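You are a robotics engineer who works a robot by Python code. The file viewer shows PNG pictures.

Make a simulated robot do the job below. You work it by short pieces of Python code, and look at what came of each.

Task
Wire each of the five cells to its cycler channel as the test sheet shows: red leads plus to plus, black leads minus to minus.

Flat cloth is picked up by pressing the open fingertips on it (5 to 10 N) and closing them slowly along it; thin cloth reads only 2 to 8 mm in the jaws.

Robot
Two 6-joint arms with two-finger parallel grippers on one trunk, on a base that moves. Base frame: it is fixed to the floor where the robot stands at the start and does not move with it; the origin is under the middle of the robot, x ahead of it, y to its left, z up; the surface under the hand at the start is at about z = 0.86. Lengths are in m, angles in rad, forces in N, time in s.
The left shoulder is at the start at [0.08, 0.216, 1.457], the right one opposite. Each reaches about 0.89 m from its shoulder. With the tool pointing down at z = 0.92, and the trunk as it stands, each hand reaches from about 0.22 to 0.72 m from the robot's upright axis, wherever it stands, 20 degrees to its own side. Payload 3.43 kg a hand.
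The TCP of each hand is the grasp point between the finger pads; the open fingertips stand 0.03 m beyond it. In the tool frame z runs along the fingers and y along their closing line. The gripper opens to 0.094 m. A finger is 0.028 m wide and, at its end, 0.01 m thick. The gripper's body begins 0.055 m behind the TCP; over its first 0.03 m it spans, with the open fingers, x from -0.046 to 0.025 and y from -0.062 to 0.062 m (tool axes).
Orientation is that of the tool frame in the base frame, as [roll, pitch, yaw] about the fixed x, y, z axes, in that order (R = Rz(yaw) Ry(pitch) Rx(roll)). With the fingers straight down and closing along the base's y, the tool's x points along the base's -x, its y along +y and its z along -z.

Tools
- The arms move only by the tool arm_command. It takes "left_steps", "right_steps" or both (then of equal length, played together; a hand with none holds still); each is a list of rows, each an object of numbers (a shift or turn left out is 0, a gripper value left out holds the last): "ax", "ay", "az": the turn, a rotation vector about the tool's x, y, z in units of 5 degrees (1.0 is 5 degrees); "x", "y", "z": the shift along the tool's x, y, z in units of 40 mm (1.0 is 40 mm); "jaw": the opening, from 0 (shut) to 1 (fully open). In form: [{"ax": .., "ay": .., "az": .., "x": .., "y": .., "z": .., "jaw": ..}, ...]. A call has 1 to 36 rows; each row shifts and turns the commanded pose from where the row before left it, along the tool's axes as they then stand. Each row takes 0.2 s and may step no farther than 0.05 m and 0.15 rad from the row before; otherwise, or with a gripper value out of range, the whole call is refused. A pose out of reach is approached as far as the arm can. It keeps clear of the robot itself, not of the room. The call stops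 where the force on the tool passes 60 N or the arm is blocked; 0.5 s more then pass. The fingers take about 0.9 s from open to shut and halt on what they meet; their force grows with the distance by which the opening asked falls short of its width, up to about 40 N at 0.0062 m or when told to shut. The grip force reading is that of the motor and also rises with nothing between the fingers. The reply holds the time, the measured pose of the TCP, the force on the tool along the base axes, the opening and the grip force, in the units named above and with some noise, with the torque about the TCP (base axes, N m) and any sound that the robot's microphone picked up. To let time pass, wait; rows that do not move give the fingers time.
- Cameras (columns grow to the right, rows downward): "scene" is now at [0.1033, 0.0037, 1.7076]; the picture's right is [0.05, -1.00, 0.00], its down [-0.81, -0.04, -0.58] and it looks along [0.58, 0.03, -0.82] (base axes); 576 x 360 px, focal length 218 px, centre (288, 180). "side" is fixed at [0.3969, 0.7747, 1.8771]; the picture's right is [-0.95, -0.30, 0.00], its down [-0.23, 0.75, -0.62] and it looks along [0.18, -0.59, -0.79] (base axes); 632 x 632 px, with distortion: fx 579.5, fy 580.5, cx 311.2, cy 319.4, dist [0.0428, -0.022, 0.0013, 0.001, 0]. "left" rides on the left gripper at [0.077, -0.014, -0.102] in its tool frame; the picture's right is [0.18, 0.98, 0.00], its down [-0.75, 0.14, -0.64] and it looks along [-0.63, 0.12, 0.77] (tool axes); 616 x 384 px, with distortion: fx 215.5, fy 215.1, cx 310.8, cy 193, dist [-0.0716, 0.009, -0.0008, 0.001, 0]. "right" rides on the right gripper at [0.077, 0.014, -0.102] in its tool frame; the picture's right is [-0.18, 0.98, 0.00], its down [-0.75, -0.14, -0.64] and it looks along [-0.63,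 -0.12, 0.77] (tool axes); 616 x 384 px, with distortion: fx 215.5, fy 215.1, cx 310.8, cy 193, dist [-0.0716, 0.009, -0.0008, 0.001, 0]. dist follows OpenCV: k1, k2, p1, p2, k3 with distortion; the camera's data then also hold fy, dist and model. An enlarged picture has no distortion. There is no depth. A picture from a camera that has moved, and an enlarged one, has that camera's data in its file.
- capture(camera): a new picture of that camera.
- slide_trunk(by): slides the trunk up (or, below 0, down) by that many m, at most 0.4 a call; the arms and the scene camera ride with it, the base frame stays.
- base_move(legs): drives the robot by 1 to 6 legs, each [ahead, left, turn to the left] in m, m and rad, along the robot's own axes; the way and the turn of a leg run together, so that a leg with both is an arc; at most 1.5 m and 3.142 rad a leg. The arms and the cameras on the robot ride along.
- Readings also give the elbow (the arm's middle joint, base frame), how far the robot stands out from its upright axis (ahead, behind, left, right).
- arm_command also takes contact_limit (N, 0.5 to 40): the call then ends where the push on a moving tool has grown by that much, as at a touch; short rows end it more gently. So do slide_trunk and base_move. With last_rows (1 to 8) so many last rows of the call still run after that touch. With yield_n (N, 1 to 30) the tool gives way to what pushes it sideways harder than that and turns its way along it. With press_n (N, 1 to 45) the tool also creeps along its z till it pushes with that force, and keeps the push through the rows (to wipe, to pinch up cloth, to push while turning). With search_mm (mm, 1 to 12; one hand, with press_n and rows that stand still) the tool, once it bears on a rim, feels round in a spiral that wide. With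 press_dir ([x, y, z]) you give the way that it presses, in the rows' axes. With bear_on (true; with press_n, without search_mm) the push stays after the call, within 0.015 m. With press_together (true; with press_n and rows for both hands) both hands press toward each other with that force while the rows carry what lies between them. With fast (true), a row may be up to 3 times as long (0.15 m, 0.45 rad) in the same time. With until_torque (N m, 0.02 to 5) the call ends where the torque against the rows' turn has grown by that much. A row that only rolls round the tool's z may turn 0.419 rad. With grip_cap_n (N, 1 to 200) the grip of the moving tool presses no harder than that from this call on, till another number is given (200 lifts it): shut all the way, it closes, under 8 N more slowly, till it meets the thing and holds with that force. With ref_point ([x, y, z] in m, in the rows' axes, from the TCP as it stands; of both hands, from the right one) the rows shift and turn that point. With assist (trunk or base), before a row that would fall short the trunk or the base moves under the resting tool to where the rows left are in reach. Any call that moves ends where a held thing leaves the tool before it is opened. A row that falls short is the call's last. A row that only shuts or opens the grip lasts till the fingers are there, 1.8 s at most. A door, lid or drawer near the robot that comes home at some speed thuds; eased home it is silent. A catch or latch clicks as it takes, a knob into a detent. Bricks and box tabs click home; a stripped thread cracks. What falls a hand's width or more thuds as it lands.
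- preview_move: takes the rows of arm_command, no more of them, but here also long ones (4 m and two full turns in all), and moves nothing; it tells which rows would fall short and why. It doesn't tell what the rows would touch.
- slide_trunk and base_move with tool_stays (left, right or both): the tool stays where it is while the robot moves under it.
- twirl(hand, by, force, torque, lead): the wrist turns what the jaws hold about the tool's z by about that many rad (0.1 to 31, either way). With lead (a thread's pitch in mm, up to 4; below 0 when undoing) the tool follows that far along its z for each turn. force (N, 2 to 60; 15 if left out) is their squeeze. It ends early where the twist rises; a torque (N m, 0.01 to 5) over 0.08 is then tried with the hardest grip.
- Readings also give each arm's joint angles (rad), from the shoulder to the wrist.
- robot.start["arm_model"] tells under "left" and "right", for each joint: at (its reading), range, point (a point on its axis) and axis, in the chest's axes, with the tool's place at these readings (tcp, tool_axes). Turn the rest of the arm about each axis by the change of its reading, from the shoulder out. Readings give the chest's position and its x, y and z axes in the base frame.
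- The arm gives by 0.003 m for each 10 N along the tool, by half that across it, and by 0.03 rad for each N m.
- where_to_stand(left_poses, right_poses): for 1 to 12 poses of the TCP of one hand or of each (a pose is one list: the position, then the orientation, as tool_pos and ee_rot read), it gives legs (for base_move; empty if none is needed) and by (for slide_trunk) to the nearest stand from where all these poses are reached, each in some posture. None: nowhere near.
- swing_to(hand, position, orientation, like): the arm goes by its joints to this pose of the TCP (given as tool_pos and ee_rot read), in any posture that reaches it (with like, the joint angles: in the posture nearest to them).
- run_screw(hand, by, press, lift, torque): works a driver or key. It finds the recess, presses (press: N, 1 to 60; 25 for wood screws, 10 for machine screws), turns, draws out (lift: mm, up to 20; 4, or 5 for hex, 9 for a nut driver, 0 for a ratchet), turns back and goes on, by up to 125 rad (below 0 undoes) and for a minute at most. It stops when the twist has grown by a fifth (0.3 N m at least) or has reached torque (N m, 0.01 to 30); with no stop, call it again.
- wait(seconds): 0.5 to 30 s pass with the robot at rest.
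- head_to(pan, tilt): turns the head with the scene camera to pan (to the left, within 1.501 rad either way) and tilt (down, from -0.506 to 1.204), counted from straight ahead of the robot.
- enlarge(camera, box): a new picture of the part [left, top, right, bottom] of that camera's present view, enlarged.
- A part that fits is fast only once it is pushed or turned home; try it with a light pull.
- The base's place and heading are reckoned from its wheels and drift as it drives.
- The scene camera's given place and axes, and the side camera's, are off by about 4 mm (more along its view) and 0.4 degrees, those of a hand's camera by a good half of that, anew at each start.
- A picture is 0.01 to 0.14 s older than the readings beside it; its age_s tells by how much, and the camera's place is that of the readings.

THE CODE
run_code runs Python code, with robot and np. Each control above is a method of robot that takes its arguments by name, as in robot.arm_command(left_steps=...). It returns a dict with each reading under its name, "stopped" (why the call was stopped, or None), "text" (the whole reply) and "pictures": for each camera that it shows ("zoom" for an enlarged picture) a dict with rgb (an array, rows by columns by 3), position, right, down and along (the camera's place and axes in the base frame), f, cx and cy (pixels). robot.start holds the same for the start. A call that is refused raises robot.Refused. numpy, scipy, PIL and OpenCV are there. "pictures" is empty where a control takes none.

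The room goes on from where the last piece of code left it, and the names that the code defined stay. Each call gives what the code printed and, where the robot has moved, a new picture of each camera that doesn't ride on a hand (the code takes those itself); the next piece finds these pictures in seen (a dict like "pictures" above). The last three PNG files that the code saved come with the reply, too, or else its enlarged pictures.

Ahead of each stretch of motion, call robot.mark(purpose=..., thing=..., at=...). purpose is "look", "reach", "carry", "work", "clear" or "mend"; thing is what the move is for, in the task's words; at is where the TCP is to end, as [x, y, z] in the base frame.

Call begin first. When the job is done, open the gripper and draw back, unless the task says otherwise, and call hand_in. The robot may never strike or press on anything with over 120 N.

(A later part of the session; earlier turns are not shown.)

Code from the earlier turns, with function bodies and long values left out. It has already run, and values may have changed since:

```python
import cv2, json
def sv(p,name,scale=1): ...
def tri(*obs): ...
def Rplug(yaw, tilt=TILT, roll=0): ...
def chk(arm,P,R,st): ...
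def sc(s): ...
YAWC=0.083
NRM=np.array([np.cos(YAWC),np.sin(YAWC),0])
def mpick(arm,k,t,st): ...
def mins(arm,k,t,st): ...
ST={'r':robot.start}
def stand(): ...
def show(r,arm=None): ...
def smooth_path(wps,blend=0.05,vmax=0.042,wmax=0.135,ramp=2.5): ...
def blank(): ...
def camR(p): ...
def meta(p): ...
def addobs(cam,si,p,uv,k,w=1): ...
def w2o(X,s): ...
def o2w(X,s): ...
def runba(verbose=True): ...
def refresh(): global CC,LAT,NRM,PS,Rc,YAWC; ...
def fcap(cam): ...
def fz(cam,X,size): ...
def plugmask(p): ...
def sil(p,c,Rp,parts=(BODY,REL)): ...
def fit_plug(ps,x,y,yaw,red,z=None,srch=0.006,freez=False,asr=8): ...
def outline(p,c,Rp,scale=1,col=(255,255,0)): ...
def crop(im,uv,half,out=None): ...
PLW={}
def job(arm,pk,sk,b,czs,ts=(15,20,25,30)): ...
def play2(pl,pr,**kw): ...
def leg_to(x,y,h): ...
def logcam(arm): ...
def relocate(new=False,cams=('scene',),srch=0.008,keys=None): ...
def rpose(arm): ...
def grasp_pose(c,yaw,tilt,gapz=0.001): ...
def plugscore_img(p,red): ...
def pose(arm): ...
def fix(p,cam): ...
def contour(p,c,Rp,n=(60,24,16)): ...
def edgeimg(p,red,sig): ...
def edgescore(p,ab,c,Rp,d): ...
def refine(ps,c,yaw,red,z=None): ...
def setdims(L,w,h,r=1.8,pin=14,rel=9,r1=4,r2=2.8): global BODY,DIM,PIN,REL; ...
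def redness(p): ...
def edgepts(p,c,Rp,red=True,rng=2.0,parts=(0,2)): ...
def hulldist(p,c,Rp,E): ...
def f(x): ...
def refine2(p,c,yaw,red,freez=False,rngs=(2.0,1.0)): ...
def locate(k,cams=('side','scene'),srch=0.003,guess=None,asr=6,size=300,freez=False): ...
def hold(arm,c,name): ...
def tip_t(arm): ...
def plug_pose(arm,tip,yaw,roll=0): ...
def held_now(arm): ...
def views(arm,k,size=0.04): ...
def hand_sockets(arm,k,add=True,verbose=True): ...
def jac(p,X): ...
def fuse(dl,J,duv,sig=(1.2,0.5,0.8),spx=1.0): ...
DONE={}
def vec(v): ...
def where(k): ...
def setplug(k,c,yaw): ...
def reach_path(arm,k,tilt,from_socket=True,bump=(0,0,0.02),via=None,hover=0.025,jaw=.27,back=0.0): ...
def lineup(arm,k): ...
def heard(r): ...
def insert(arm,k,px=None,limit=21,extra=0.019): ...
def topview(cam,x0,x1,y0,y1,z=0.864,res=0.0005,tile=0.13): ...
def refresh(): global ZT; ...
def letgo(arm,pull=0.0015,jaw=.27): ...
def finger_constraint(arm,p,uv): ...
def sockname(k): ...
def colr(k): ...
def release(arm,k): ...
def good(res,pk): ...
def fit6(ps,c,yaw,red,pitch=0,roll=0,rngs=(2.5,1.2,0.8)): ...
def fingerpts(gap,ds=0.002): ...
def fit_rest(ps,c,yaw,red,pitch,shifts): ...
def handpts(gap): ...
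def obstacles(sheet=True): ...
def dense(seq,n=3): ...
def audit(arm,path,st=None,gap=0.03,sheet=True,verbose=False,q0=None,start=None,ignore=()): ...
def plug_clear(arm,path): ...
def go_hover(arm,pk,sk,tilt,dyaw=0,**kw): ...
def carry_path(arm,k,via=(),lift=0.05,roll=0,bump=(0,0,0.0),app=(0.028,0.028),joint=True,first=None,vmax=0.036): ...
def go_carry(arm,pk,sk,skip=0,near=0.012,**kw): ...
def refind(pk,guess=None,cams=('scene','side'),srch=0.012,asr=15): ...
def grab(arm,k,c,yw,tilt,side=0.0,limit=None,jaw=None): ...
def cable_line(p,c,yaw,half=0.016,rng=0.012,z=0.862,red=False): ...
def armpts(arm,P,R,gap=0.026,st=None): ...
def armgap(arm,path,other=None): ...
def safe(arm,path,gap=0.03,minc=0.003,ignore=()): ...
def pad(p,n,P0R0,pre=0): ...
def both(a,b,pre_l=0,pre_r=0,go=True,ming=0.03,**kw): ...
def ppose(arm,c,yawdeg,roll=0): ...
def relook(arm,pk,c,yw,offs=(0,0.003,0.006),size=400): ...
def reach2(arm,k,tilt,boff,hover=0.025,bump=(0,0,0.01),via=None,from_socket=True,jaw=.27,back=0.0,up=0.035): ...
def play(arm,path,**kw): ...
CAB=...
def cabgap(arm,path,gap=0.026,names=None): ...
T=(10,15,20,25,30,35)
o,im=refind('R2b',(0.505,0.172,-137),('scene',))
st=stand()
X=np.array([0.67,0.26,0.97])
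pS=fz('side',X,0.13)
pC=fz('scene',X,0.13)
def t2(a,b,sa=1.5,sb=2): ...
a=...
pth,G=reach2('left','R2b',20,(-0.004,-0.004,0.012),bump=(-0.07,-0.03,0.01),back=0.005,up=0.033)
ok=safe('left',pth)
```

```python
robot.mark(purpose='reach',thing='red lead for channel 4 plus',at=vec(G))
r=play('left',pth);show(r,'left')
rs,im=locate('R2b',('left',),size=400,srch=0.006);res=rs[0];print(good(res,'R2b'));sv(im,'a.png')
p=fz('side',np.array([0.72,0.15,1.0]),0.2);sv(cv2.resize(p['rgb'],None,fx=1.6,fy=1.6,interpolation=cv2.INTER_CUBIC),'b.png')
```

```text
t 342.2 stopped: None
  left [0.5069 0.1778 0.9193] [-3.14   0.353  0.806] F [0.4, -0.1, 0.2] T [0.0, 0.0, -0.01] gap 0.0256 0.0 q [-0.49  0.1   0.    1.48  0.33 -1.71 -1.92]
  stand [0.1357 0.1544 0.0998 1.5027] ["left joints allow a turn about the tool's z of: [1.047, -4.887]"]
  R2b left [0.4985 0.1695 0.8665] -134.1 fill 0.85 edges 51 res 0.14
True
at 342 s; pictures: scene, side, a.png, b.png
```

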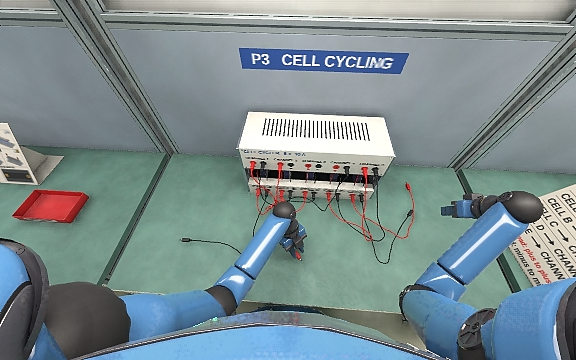

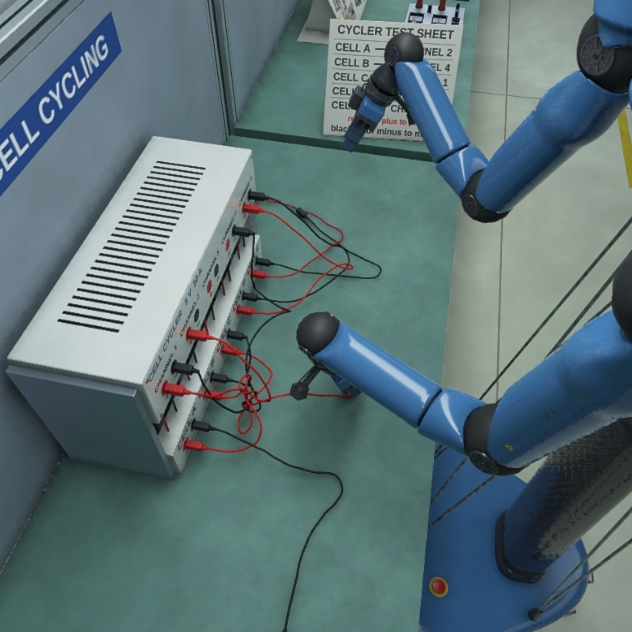

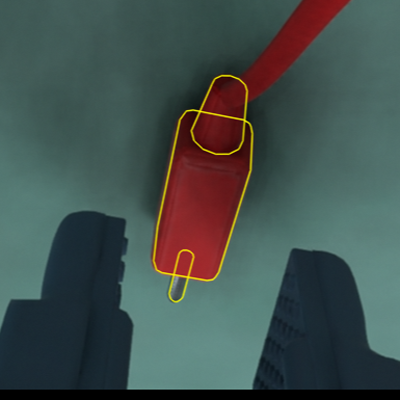

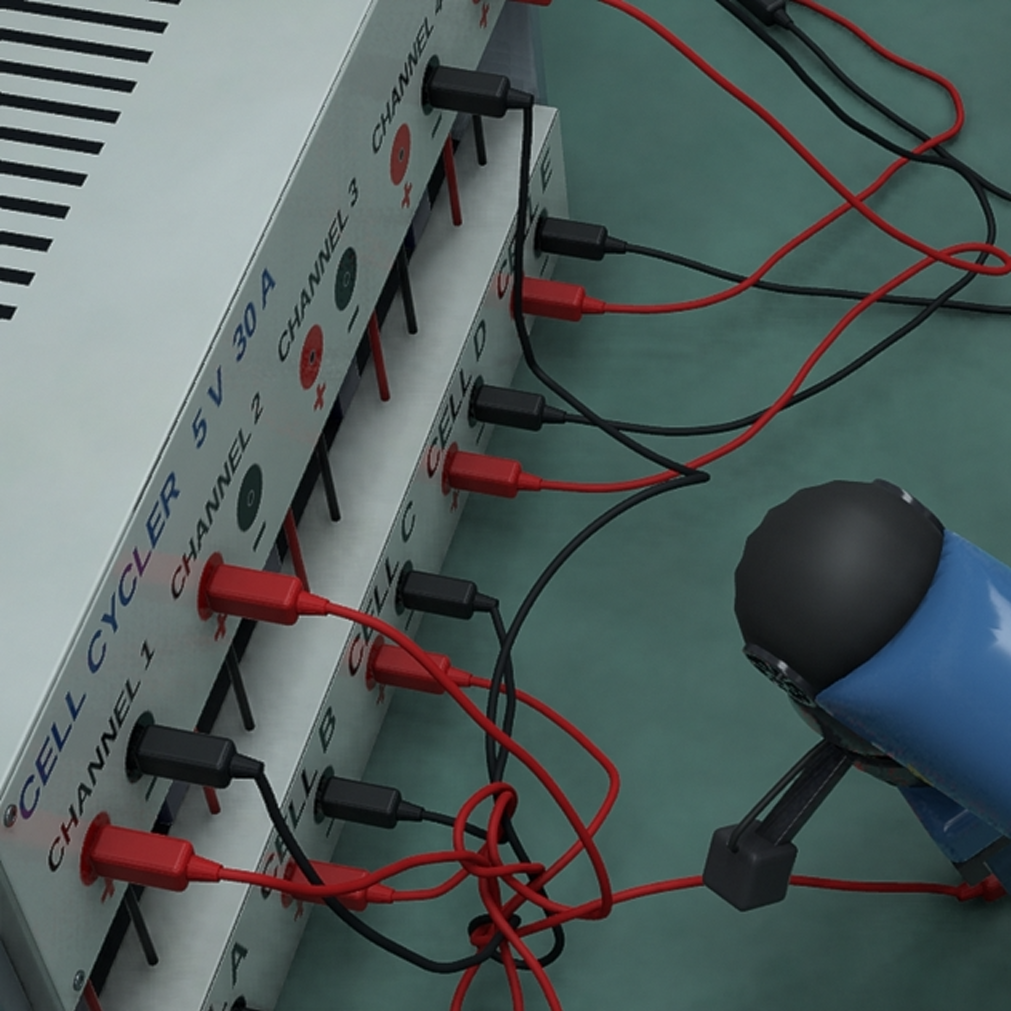

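```python
ok=grab('left','R2b',res[0],res[1],20)
if ok:
    P,R=pose('left');Ppre,Rpre=plug_pose('left',PS['4+']-0.008*NRM,YAWC)
    mid=ppose('left',(0.665,0.085,1.06),-10)
    w=[(P,R),(P+[0,-0.003,0.022],R),ppose('left',(0.525,0.135,0.945),-95),ppose('left',(0.59,0.105,1.01),-50),mid]
    p1=smooth_path(w,vmax=0.028,blend=0.03)
    p2=smooth_path([mid,(Ppre-0.035*NRM+[0,0.003,-0.002],Rpre),(Ppre-0.008*NRM,Rpre),(Ppre,Rpre)],vmax=0.025,blend=0.03)
    print(len(p1),len(p2),np.round(plug_clear('left',p1+p2)*1e3).astype(int));ok=safe('left',p1+p2,0.013);print(ok,cabgap('left',p1+p2,0.013))
    if ok:
        robot.mark(purpose='carry',thing='red lead to channel 4 plus',at=vec(Ppre))
        r=play('left',p1);show(r,'left')
        if not r['stopped'] and np.linalg.norm(r['left_force'])<3:
            r=play('left',p2,contact_limit=6);show(r,'left')
            if not r['stopped']: sv(lineup('left','4+'),'a.png')
        p=fz('side',np.array([0.70,0.22,0.98]),0.17);sv(cv2.resize(p['rgb'],None,fx=1.5,fy=1.5,interpolation=cv2.INTER_CUBIC),'b.png')
```

```text
grab: None gap 0.0126 40.0 F [-0.6, -0.8, -0.4] err [ 2.7897  0.9469 -0.5378]
held {'c': array([-0.004 ,  0.    ,  0.0306]), 'a': array([-0.9382,  0.    ,  0.346 ]), 'tilt': np.float64(0.35328345444077475), 'name': 'R2b'}
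20 7 [222 220 218 217 214 211 208 204 198 189 182 176 170 159 141 123 107  92  83  81  77  66  50  38  25  12   8]
  rows 27 joint margin 0.31  reach 0.082 jump 0.05 {'plug4-/fing': (0.017, 26), 'table': (0.003, 0)}
  other arm 0.210 at row 23
True {'K3': (0.094, 2), 'K2': (0.024, 26), 'R4': (0.09, 25), 'K4': (0.121, 26), 'R1': (0.072, 2), 'R3': (0.04, 2)}
t 348.4 stopped: None
  left [0.6482 0.0868 1.0887] [3.135 0.358 2.961] F [0.7, 0.9, 0.2] T [0.0, -0.02, -0.03] gap 0.0126 40.1 q [-0.73  0.39  0.    1.62 -0.16 -1.68  0.41]
  stand [0.1359 0.1545 0.0998 1.5027] ["left joints allow a turn about the tool's z of: [3.316, -2.443]"]
t 352.8 stopped: None
  left [0.7365 0.0617 1.1204] [-3.138  0.353 -3.061] F [0.2, 0.3, -1.3] T [0.01, 0.05, -0.03] gap 0.0126 39.9 q [-0.7   0.69  0.    1.22 -0.22 -1.62  0.64]
  stand [0.136  0.1545 0.0998 1.5027] ["left joints allow a turn about the tool's z of: [3.491, -2.269]"]
  hand sees [('3+', 72, np.float64(12.07)), ('3-', 72, np.float64(12.05)), ('4-', 53, np.float64(12.11)), ('5+', 47, np.float64(12.07)), ('5-', 50, np.float64(12.02))] shift n,l,z [-0.2896 -0.6359  0.8447]
  socket - tip (n,l,z) [ 7.6157 -1.2923  1.3835] axis [-0.1804  0.027 ]
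  side: disc edges 72 px/mm [[-12.4, -3.9, -1.5], [-2.0, 9.0, -9.3]]
at 353 s; pictures: scene, side, a.png, b.png
```

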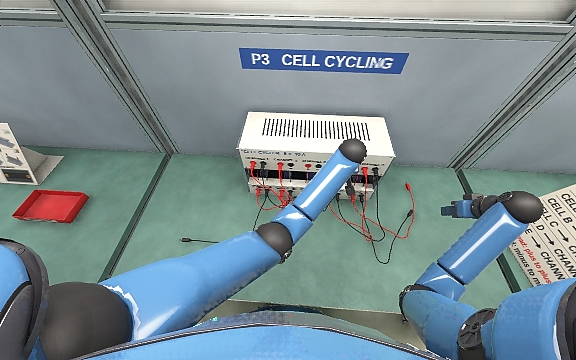

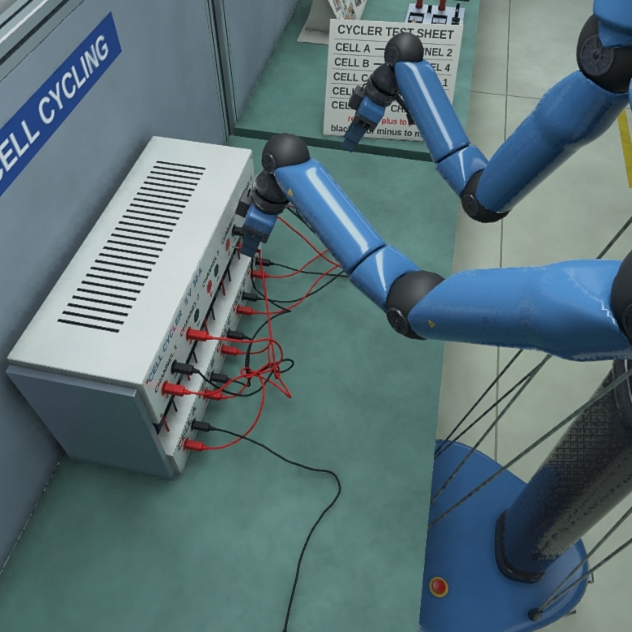

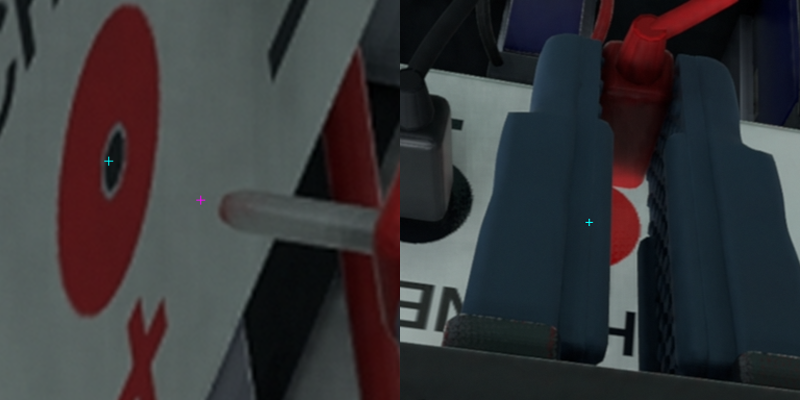

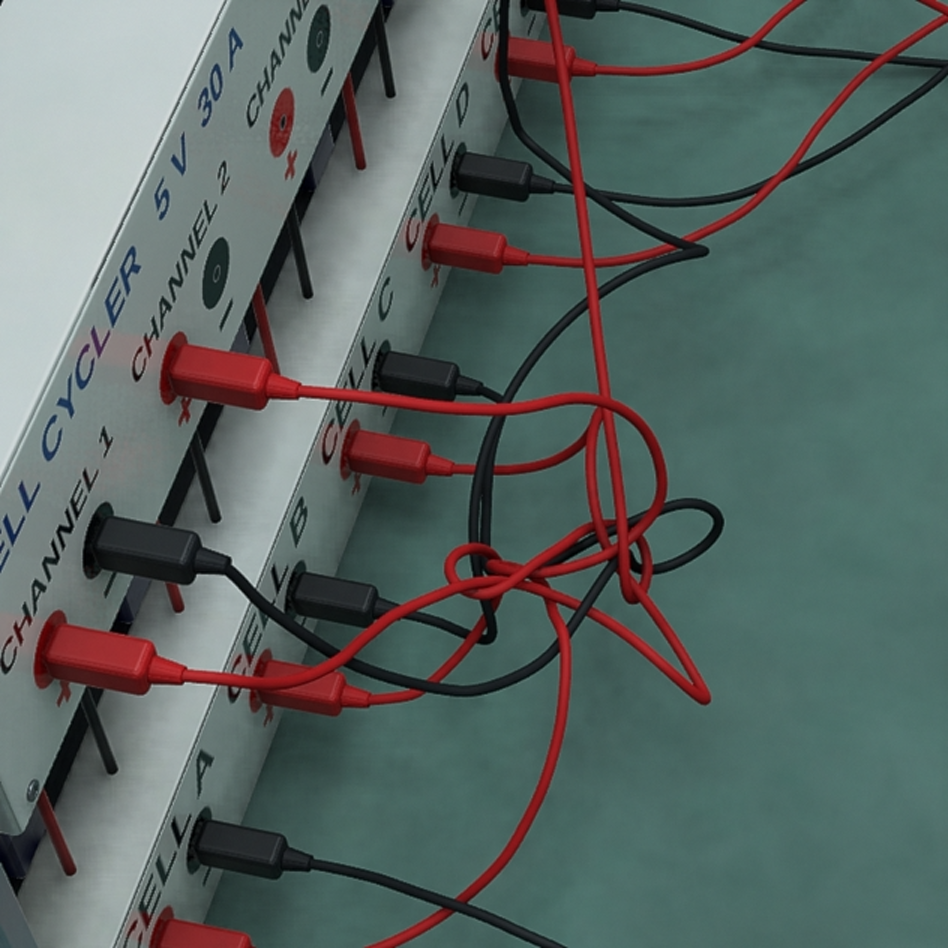

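```python
ok=insert('left','4+',px=(20,7))
if ok: DONE['4+']='R2b'
o,im=refind('K1a',(0.495,0.63,95),('scene',));sv(im,'a.png')
X=np.array([0.69,0.22,0.99])
pS=fz('side',X,0.15);pC=fz('scene',X,0.15)
sv(cv2.resize(pS['rgb'],None,fx=1.5,fy=1.5,interpolation=cv2.INTER_CUBIC),'b.png');sv(cv2.resize(pC['rgb'],None,fx=2,fy=2,interpolation=cv2.INTER_CUBIC),'c.png')
```

```text
insert 4+ aim [ 9.1524 -1.323   1.7445] moved [22.9628 -0.9117  2.1474] depth 13.8 F [-6.664  1.947  0.   ] ['heard: snap'] stopped in row 14 (l of 14
  K1a scene [0.4929 0.6371 0.8665] 96.8 fill 0.95 edges 40 res 0.25
at 356 s; pictures: scene, side, a.png, b.png, c.png
```

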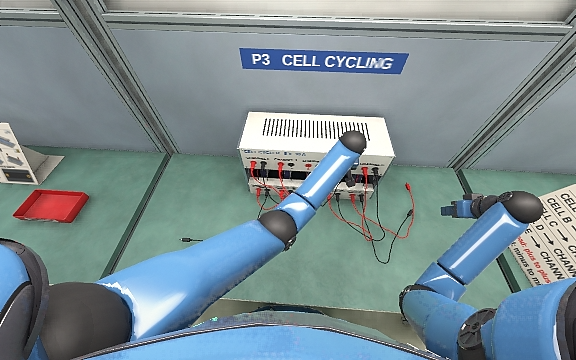

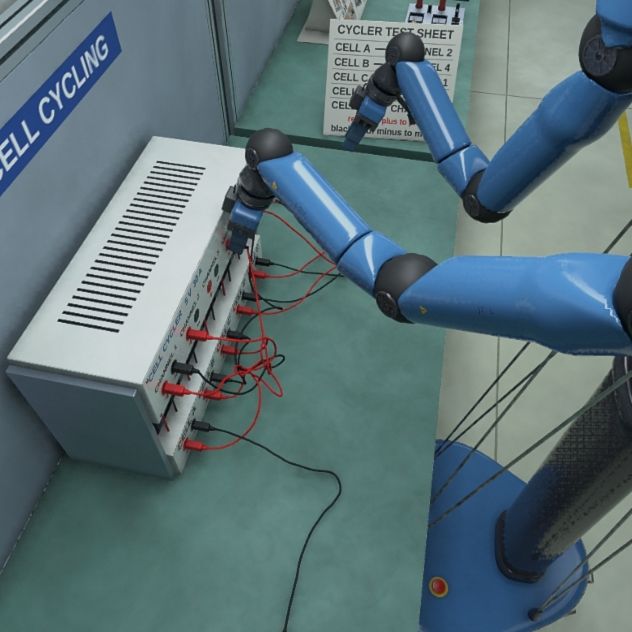

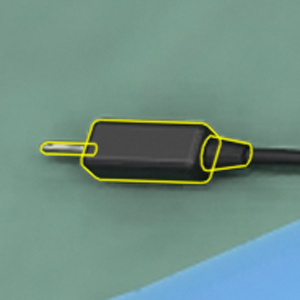

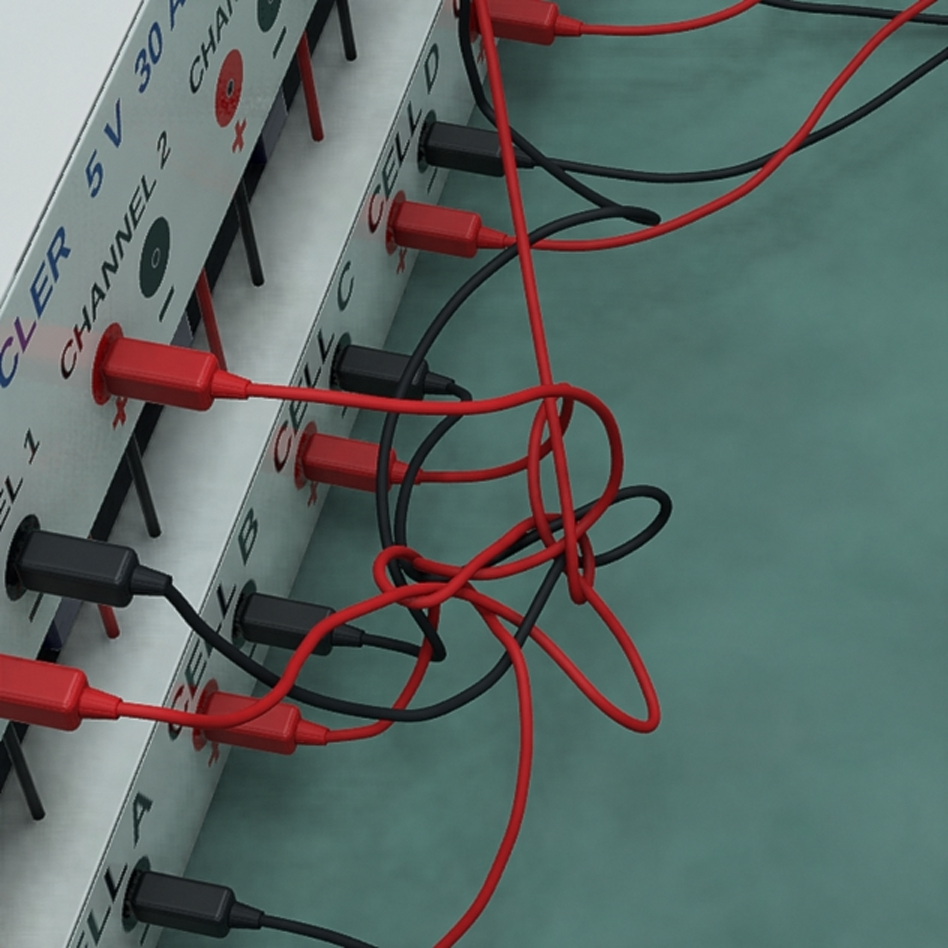

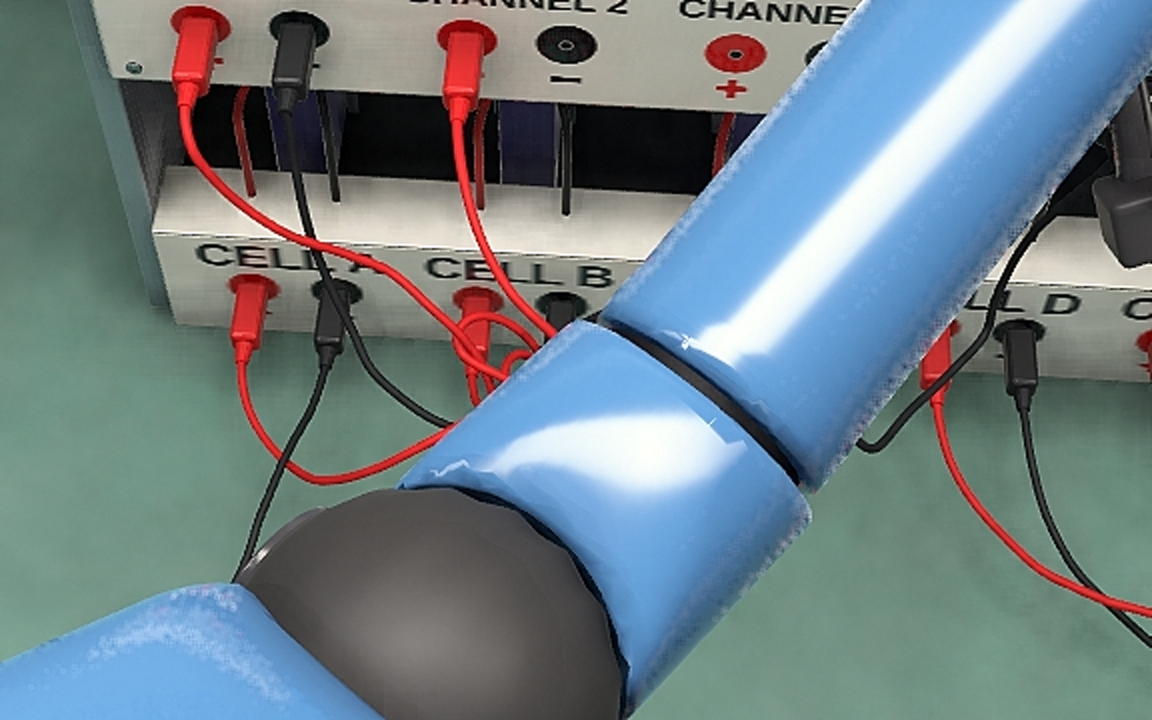

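```python
release('left','4+')
CAB['R3']=[(0.73,0.276,1.094),(0.69,0.27,1.07),(0.655,0.25,1.04),(0.645,0.24,1.0),(0.68,0.27,0.97)]
CAB['R2']=[(0.747,0.061,1.094),(0.70,0.17,1.02),(0.66,0.26,0.96)]
P,R=pose('left')
pth,G=reach2('left','K1a',28,(0.0,-0.008,0.016),via=[(P+[-0.11,0.07,0.03],Rplug(np.radians(20),np.radians(24)),0.27)],bump=(-0.05,0,0.02),back=0.005,up=0.033)
print(np.array([np.r_[p[0]+0.03*p[1][:,2],sc(chk('left',p[0],p[1],stand()))] for p in pth])[::2])
ok=safe('left',pth);print(ok,cabgap('left',pth+[(G,pth[-1][1],None)]));blank()
```

```text
light pull: F(n,l,z) [ 1.247  -0.7035 -2.9   ] moved [-0.0254 -0.3883 -0.703 ] []
[[0.7647 0.0624 1.1017 0.4065]
 [0.7175 0.0895 1.1253 0.2183]
 [0.6612 0.149  1.121  0.0925]
 [0.6546 0.23   1.0976 0.0948]
 [0.6425 0.3095 1.0721 0.1271]
 [0.623  0.3866 1.0442 0.1835]
 [0.5967 0.4605 1.0136 0.2614]
 [0.5635 0.5296 0.9792 0.356 ]
 [0.5232 0.5913 0.9391 0.4623]
 [0.493  0.6319 0.8999 0.5672]]
  rows 20 joint margin 0.09 (5, array([-0.65,  0.35,  0.  ,  1.82, -0.39, -1.92,  0.85])) reach 0.068 jump 0.07 {'cycler/fing': (0.008, 0), 'walls/fing': (0.019, 0), 'plug4-/fing': (0.01, 0), 'plug4+/fing': (0.005, 0)}
  other arm 0.217 at row 3
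True {'K3': (0.053, 9), 'K2': (0.062, 2), 'R4': (0.121, 2), 'K4': (0.16, 2), 'R1': (0.039, 9), 'R3': (0.028, 7), 'R2': (0.039, 2)}
at 358 s; pictures: scene, side, a.png
```

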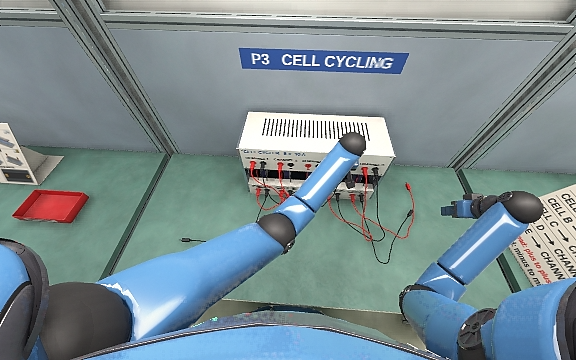

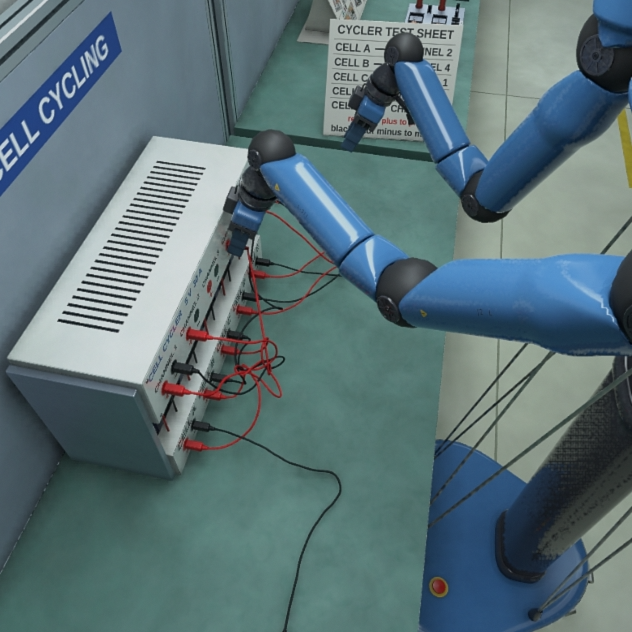

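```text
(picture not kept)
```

```python
pth,G=reach2('left','K1a',28,(0.0,-0.008,0.016),via=[(P+[-0.13,0.06,0.025],Rplug(np.radians(15),np.radians(31)),0.27)],bump=(-0.07,0,0.015),back=0.005,up=0.033)
ok=safe('left',pth);print(ok,cabgap('left',pth))
if ok:
    robot.mark(purpose='reach',thing='black lead for channel 2 minus',at=vec(G))
    r=play('left',pth);show(r,'left')
    rs,im=locate('K1a',('left',),size=400,srch=0.006);res=rs[0];print(good(res,'K1a'))
    out,im2=relook('left','K1a',res[0],res[1],(0.003,0.006));sv(np.hstack([im,im2]),'a.png')
X=np.array([0.69,0.22,0.99])
pS=fz('side',X,0.15);pC=fz('scene',X,0.15)
sv(cv2.resize(pS['rgb'],None,fx=1.5,fy=1.5,interpolation=cv2.INTER_CUBIC),'b.png');sv(cv2.resize(pC['rgb'],None,fx=2,fy=2,interpolation=cv2.INTER_CUBIC),'c.png')
```

```text
rows 20 joint margin 0.17  reach 0.068 jump 0.08 {'cycler/fing': (0.008, 0), 'walls/fing': (0.019, 0), 'plug4-/fing': (0.01, 0), 'plug4+/fing': (0.005, 0)}
  other arm 0.194 at row 4
True {'K3': (0.076, 9), 'K2': (0.059, 2), 'R4': (0.117, 2), 'K4': (0.156, 2), 'R1': (0.066, 9), 'R3': (0.043, 8), 'R2': (0.04, 2)}
t 362.4 stopped: None
  left [0.4971 0.6237 0.9209] [-3.138  0.491 -1.455] F [-0.3, -0.6, 0.4] T [0.05, 0.01, 0.01] gap 0.0256 0.0 q [ 0.35 -0.02  0.    1.58 -0.47 -1.41  1.28]
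  stand [0.1351 0.1549 0.0998 1.5023] ["left joints allow a turn about the tool's z of: [4.189, -1.745]"]
  K1a left [0.4906 0.6358 0.8665] 98.5 fill 0.95 edges 34 res 0.23
True
   0.003 [0.4902 0.6393 0.8665] 96.0 37 0.16
   0.006 [0.4901 0.6395 0.8665] 95.6 35 0.13
at 362 s; pictures: scene, side, a.png, b.png, c.png
```

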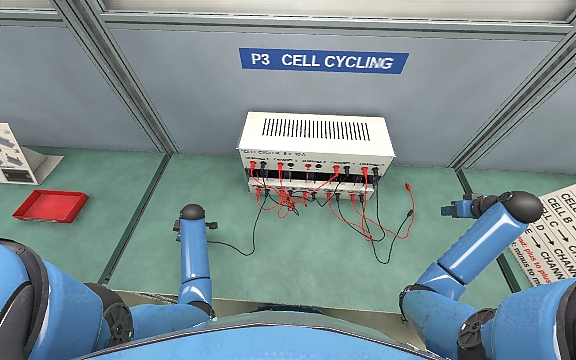

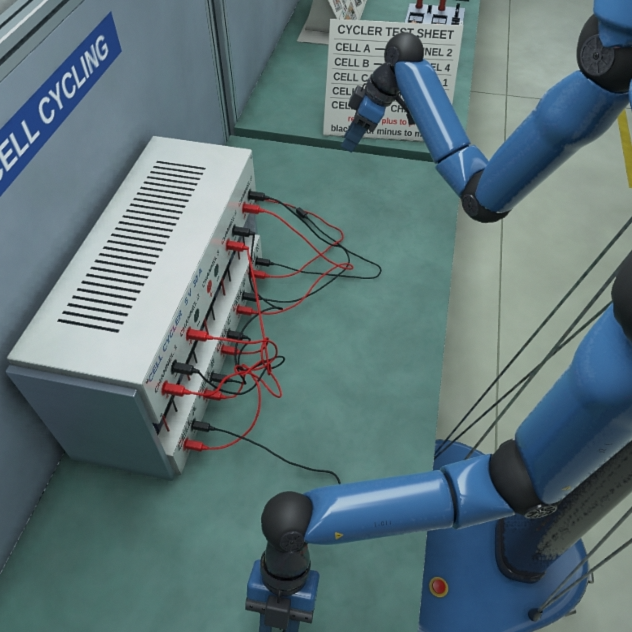

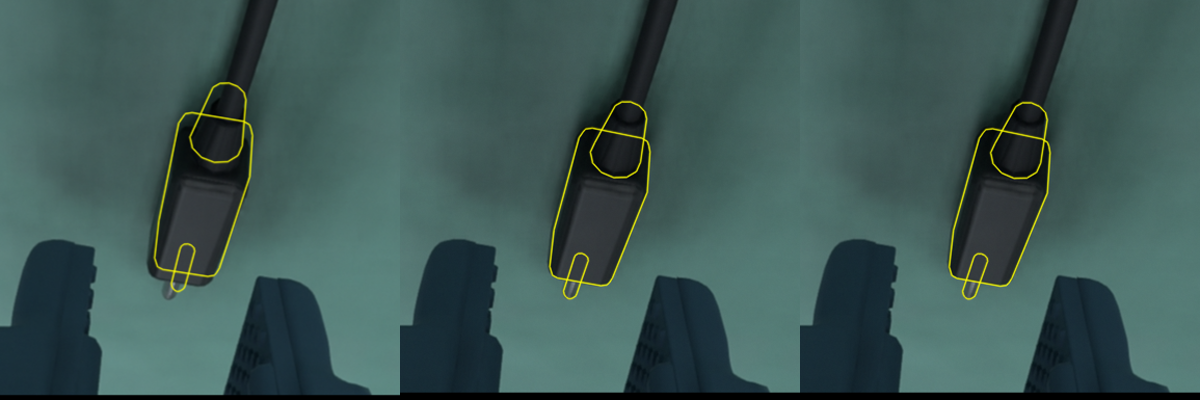

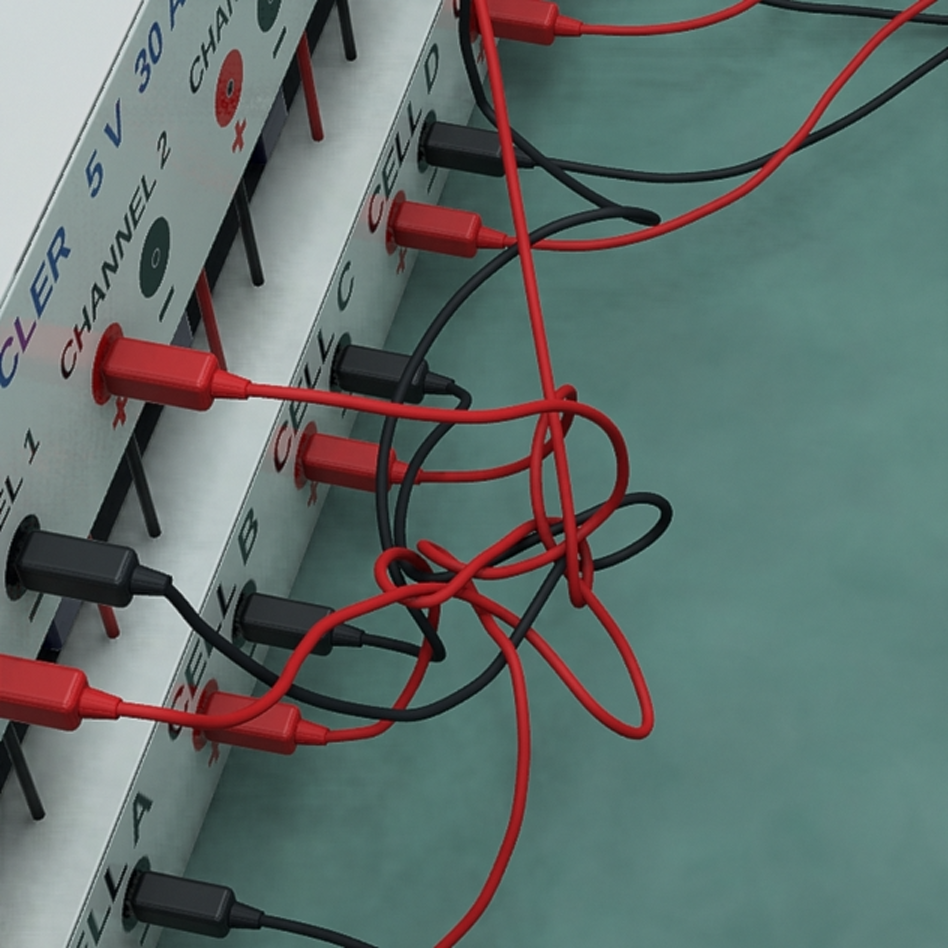

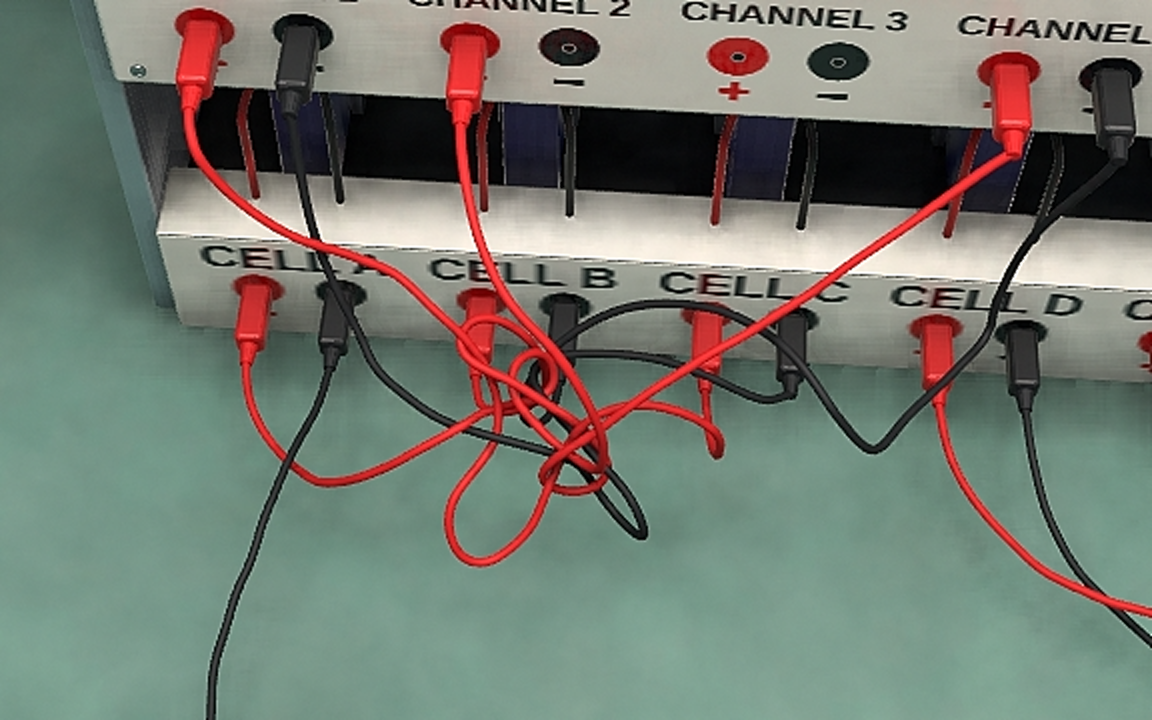

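```python
print(t2((550,405),(560,385)),t2((622,470),(605,455)))
res=out[0]
if grab('left','K1a',res[0],res[1],28):
    via=[ppose('left',(0.53,0.47,0.99),60),ppose('left',(0.575,0.30,1.085),25),ppose('left',(0.64,0.235,1.11),8)]
    kw=dict(via=via,first=[0.003,-0.008,0.03],joint=False,vmax=0.032,app=(0.035,0.008))
    pth,Ppre=carry_path('left','2-',**kw);g=cabgap('left',pth,0.013);print(g)
    if min(v[0] for v in g.values())>0.012:
        im=go_carry('left','K1a','2-',**kw)
        if im is not None: sv(im,'a.png')
```

```text
(array([0.6564, 0.222 , 1.0389]), array([0.0053, 0.0053])) (array([0.6465, 0.2046, 0.9926]), array([0.001, 0.001]))
  grab: None gap 0.0128 40.5 F [0.7, -0.4, -0.6] err [ 1.5493 -0.5062 -1.698 ]
held {'c': array([-0.0019,  0.    ,  0.0308]), 'a': array([-0.8819,  0.    ,  0.4713]), 'tilt': np.float64(0.49081638918361903), 'name': 'K1a'}
{'K3': (0.088, 20), 'K2': (0.151, 19), 'R4': (0.236, 20), 'K4': (0.274, 20), 'R1': (0.103, 19), 'R3': (0.023, 19), 'R2': (0.085, 19)}
  plug clearance (mm) [318 311 293 273 254 237 225 212 194 173 155 141 132 121 103  81  59  38  27  14   8]
  rows 21 joint margin 0.18  reach 0.136 jump 0.04 {'plug2+/fing': (0.017, 20), 'table': (0.002, 0)}
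  other arm 0.281 at row 15
t 368.8 stopped: None
  left [0.7212 0.2368 1.1233] [-3.14   0.487 -3.054] F [-0.7, 0.9, -0.8] T [-0.01, -0.05, -0.01] gap 0.0128 40.2 q [-0.43  0.36  0.    1.73 -0.19 -1.64  0.36]
  stand [0.135  0.155  0.0998 1.5023] ["left joints allow a turn about the tool's z of: [3.316, -2.618]"]
  hand sees [('1-', 48, np.float64(12.11)), ('3+', 72, np.float64(12.11)), ('3-', 72, np.float64(12.09))] shift n,l,z [-0.9331  0.2714  0.5549]
  socket - tip (n,l,z) [ 6.0078 -1.6786 -1.9846] axis [ 0.297  -0.1735]
  side: disc edges 72 px/mm [[-13.9, -4.9, -2.3], [-2.5, 11.2, -9.1]]
at 369 s; pictures: scene, side, a.png
```

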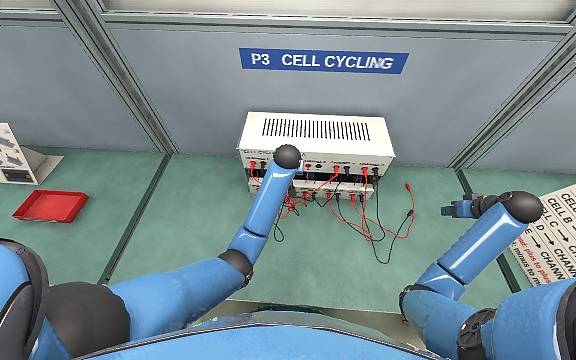

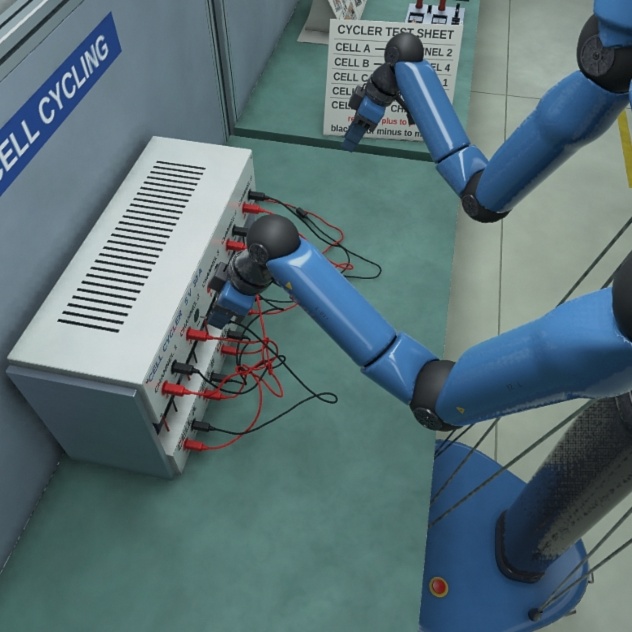

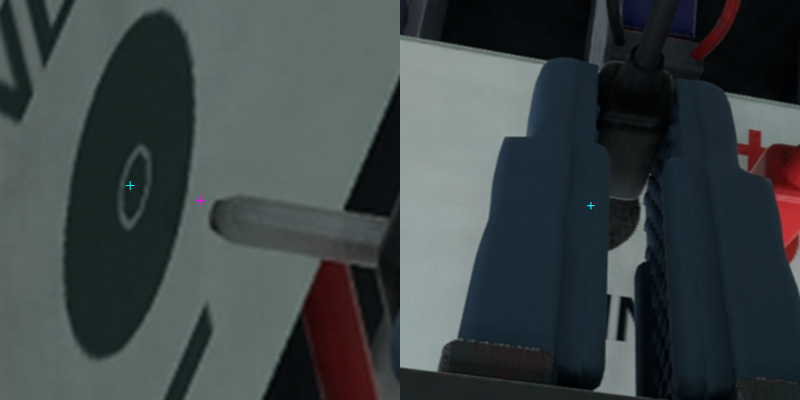

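```python
ok=insert('left','2-',px=(10,16))
if ok: DONE['2-']='K1a'
ims=[]
o,im=refind('K5b',(0.765,-0.31,-35),('scene','side'),asr=25);ims.append(im)
o,im=refind('R5b',(0.90,-0.335,0),('scene','right'),srch=0.02,asr=30);ims.append(im)
sv(np.hstack(ims),'a.png')
a=topview('scene',0.45,1.0,-0.5,0.15,res=0.0006);sv(a,'c.png')
```

```text
insert 2- aim [ 6.7247 -2.1081 -1.0565] moved [21.7115 -2.3124 -0.3836] depth 15.0 F [-8.1753  1.8694  0.5   ] ['heard: snap'] stopped in row 14 (l of 14
  K5b scene [ 0.7626 -0.3085  0.8665] -35.8 fill 0.91 edges 36 res 0.16
  K5b side [ 0.7629 -0.307   0.8665] -34.6 fill 0.96 edges 44 res 0.08
  R5b scene [ 0.9069 -0.3205  0.8665] 10.8 fill 0.90 edges 59 res 0.14
  R5b right [ 0.9058 -0.3206  0.8665] 11.3 fill 0.89 edges 51 res 0.24
at 372 s; pictures: scene, side, a.png, c.png
```

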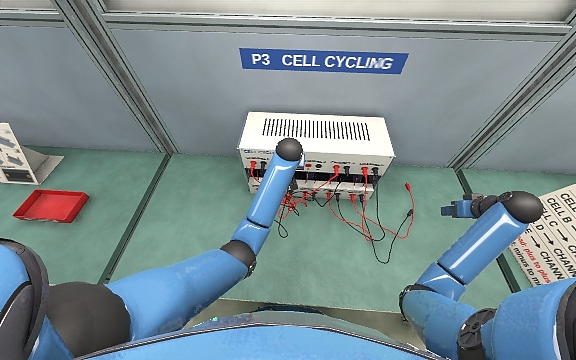

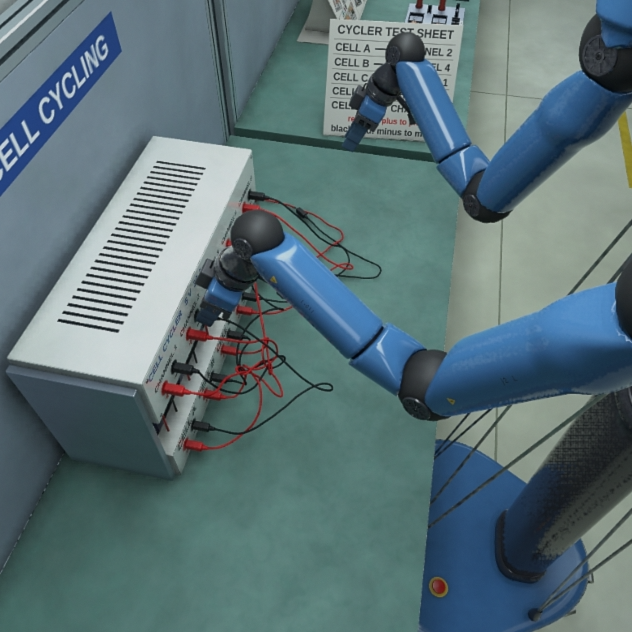

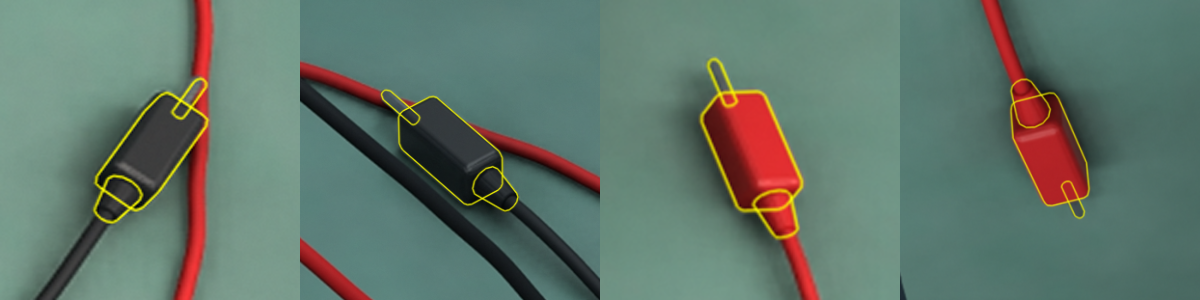

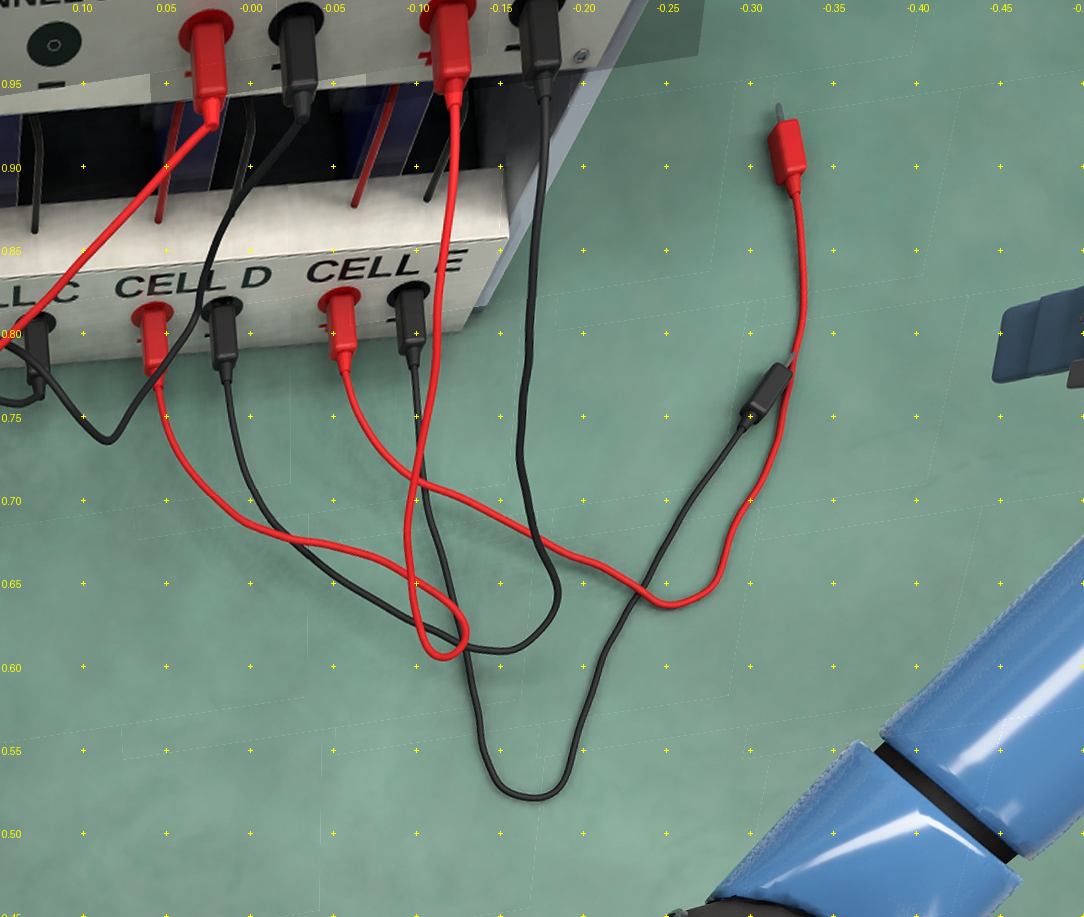

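```python
PL={k:(where(k)[0][0],where(k)[0][1],np.degrees(where(k)[1])) for k in PLW};P0=dict(PS)
print(ST['r']['stands out'],ST['r']['trunk travel left (down, up)'])
out=[]
for bx in (0.135,0.16,0.18,0.20):
  for by in (0.1,0.05,0.0,-0.05,-0.1,-0.15):
    for bh in (0.0,0.1,0.2,0.3):
      best=max((min(max(min(mpick('right',pk,t,(bx,by,bh,cz)),mins('right',sk,t,(bx,by,bh,cz))) for t in (28,32,36)) for pk,sk in(('R5b','3+'),('K5b','3-'))),cz) for cz in(1.50,1.47,1.44,1.41))
      out.append((round(float(best[0]),2),bx,by,bh,best[1]))
for bx in (0.135,0.16,0.18,0.20): print(sorted([o for o in out if o[1]==bx],reverse=True)[:8])
```

```text
[0.639, 0.392, 0.335, 0.566] [-0.834, 0.006]
[(0.42, 0.135, -0.15, 0.3, 1.44), (0.37, 0.135, -0.15, 0.2, 1.41), (0.36, 0.135, -0.1, 0.3, 1.44), (0.34, 0.135, -0.1, 0.2, 1.41), (0.33, 0.135, -0.1, 0.1, 1.41), (0.32, 0.135, -0.05, 0.3, 1.44), (0.29, 0.135, 0.0, 0.3, 1.44), (0.29, 0.135, -0.05, 0.2, 1.41)]
[(0.44, 0.16, -0.15, 0.3, 1.47), (0.43, 0.16, -0.15, 0.2, 1.44), (0.39, 0.16, -0.1, 0.3, 1.47), (0.37, 0.16, -0.1, 0.2, 1.44), (0.36, 0.16, -0.05, 0.3, 1.47), (0.36, 0.16, -0.1, 0.0, 1.41), (0.35, 0.16, -0.1, 0.1, 1.44), (0.33, 0.16, -0.15, 0.1, 1.41)]
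[(0.45, 0.18, -0.15, 0.2, 1.47), (0.41, 0.18, -0.15, 0.3, 1.47), (0.4, 0.18, -0.1, 0.2, 1.47), (0.38, 0.18, -0.1, 0.3, 1.5), (0.38, 0.18, -0.1, 0.1, 1.44), (0.38, 0.18, -0.15, 0.1, 1.41), (0.37, 0.18, -0.05, 0.2, 1.47), (0.36, 0.18, -0.1, 0.0, 1.41)]
[(0.45, 0.2, -0.15, 0.3, 1.5), (0.42, 0.2, -0.15, 0.2, 1.47), (0.41, 0.2, -0.1, 0.3, 1.5), (0.41, 0.2, -0.1, 0.1, 1.47), (0.41, 0.2, -0.15, 0.1, 1.44), (0.4, 0.2, -0.1, 0.2, 1.5), (0.39, 0.2, -0.1, 0.0, 1.44), (0.38, 0.2, -0.05, 0.3, 1.5)]
at 372 s; pictures: none, as the robot has not moved
```

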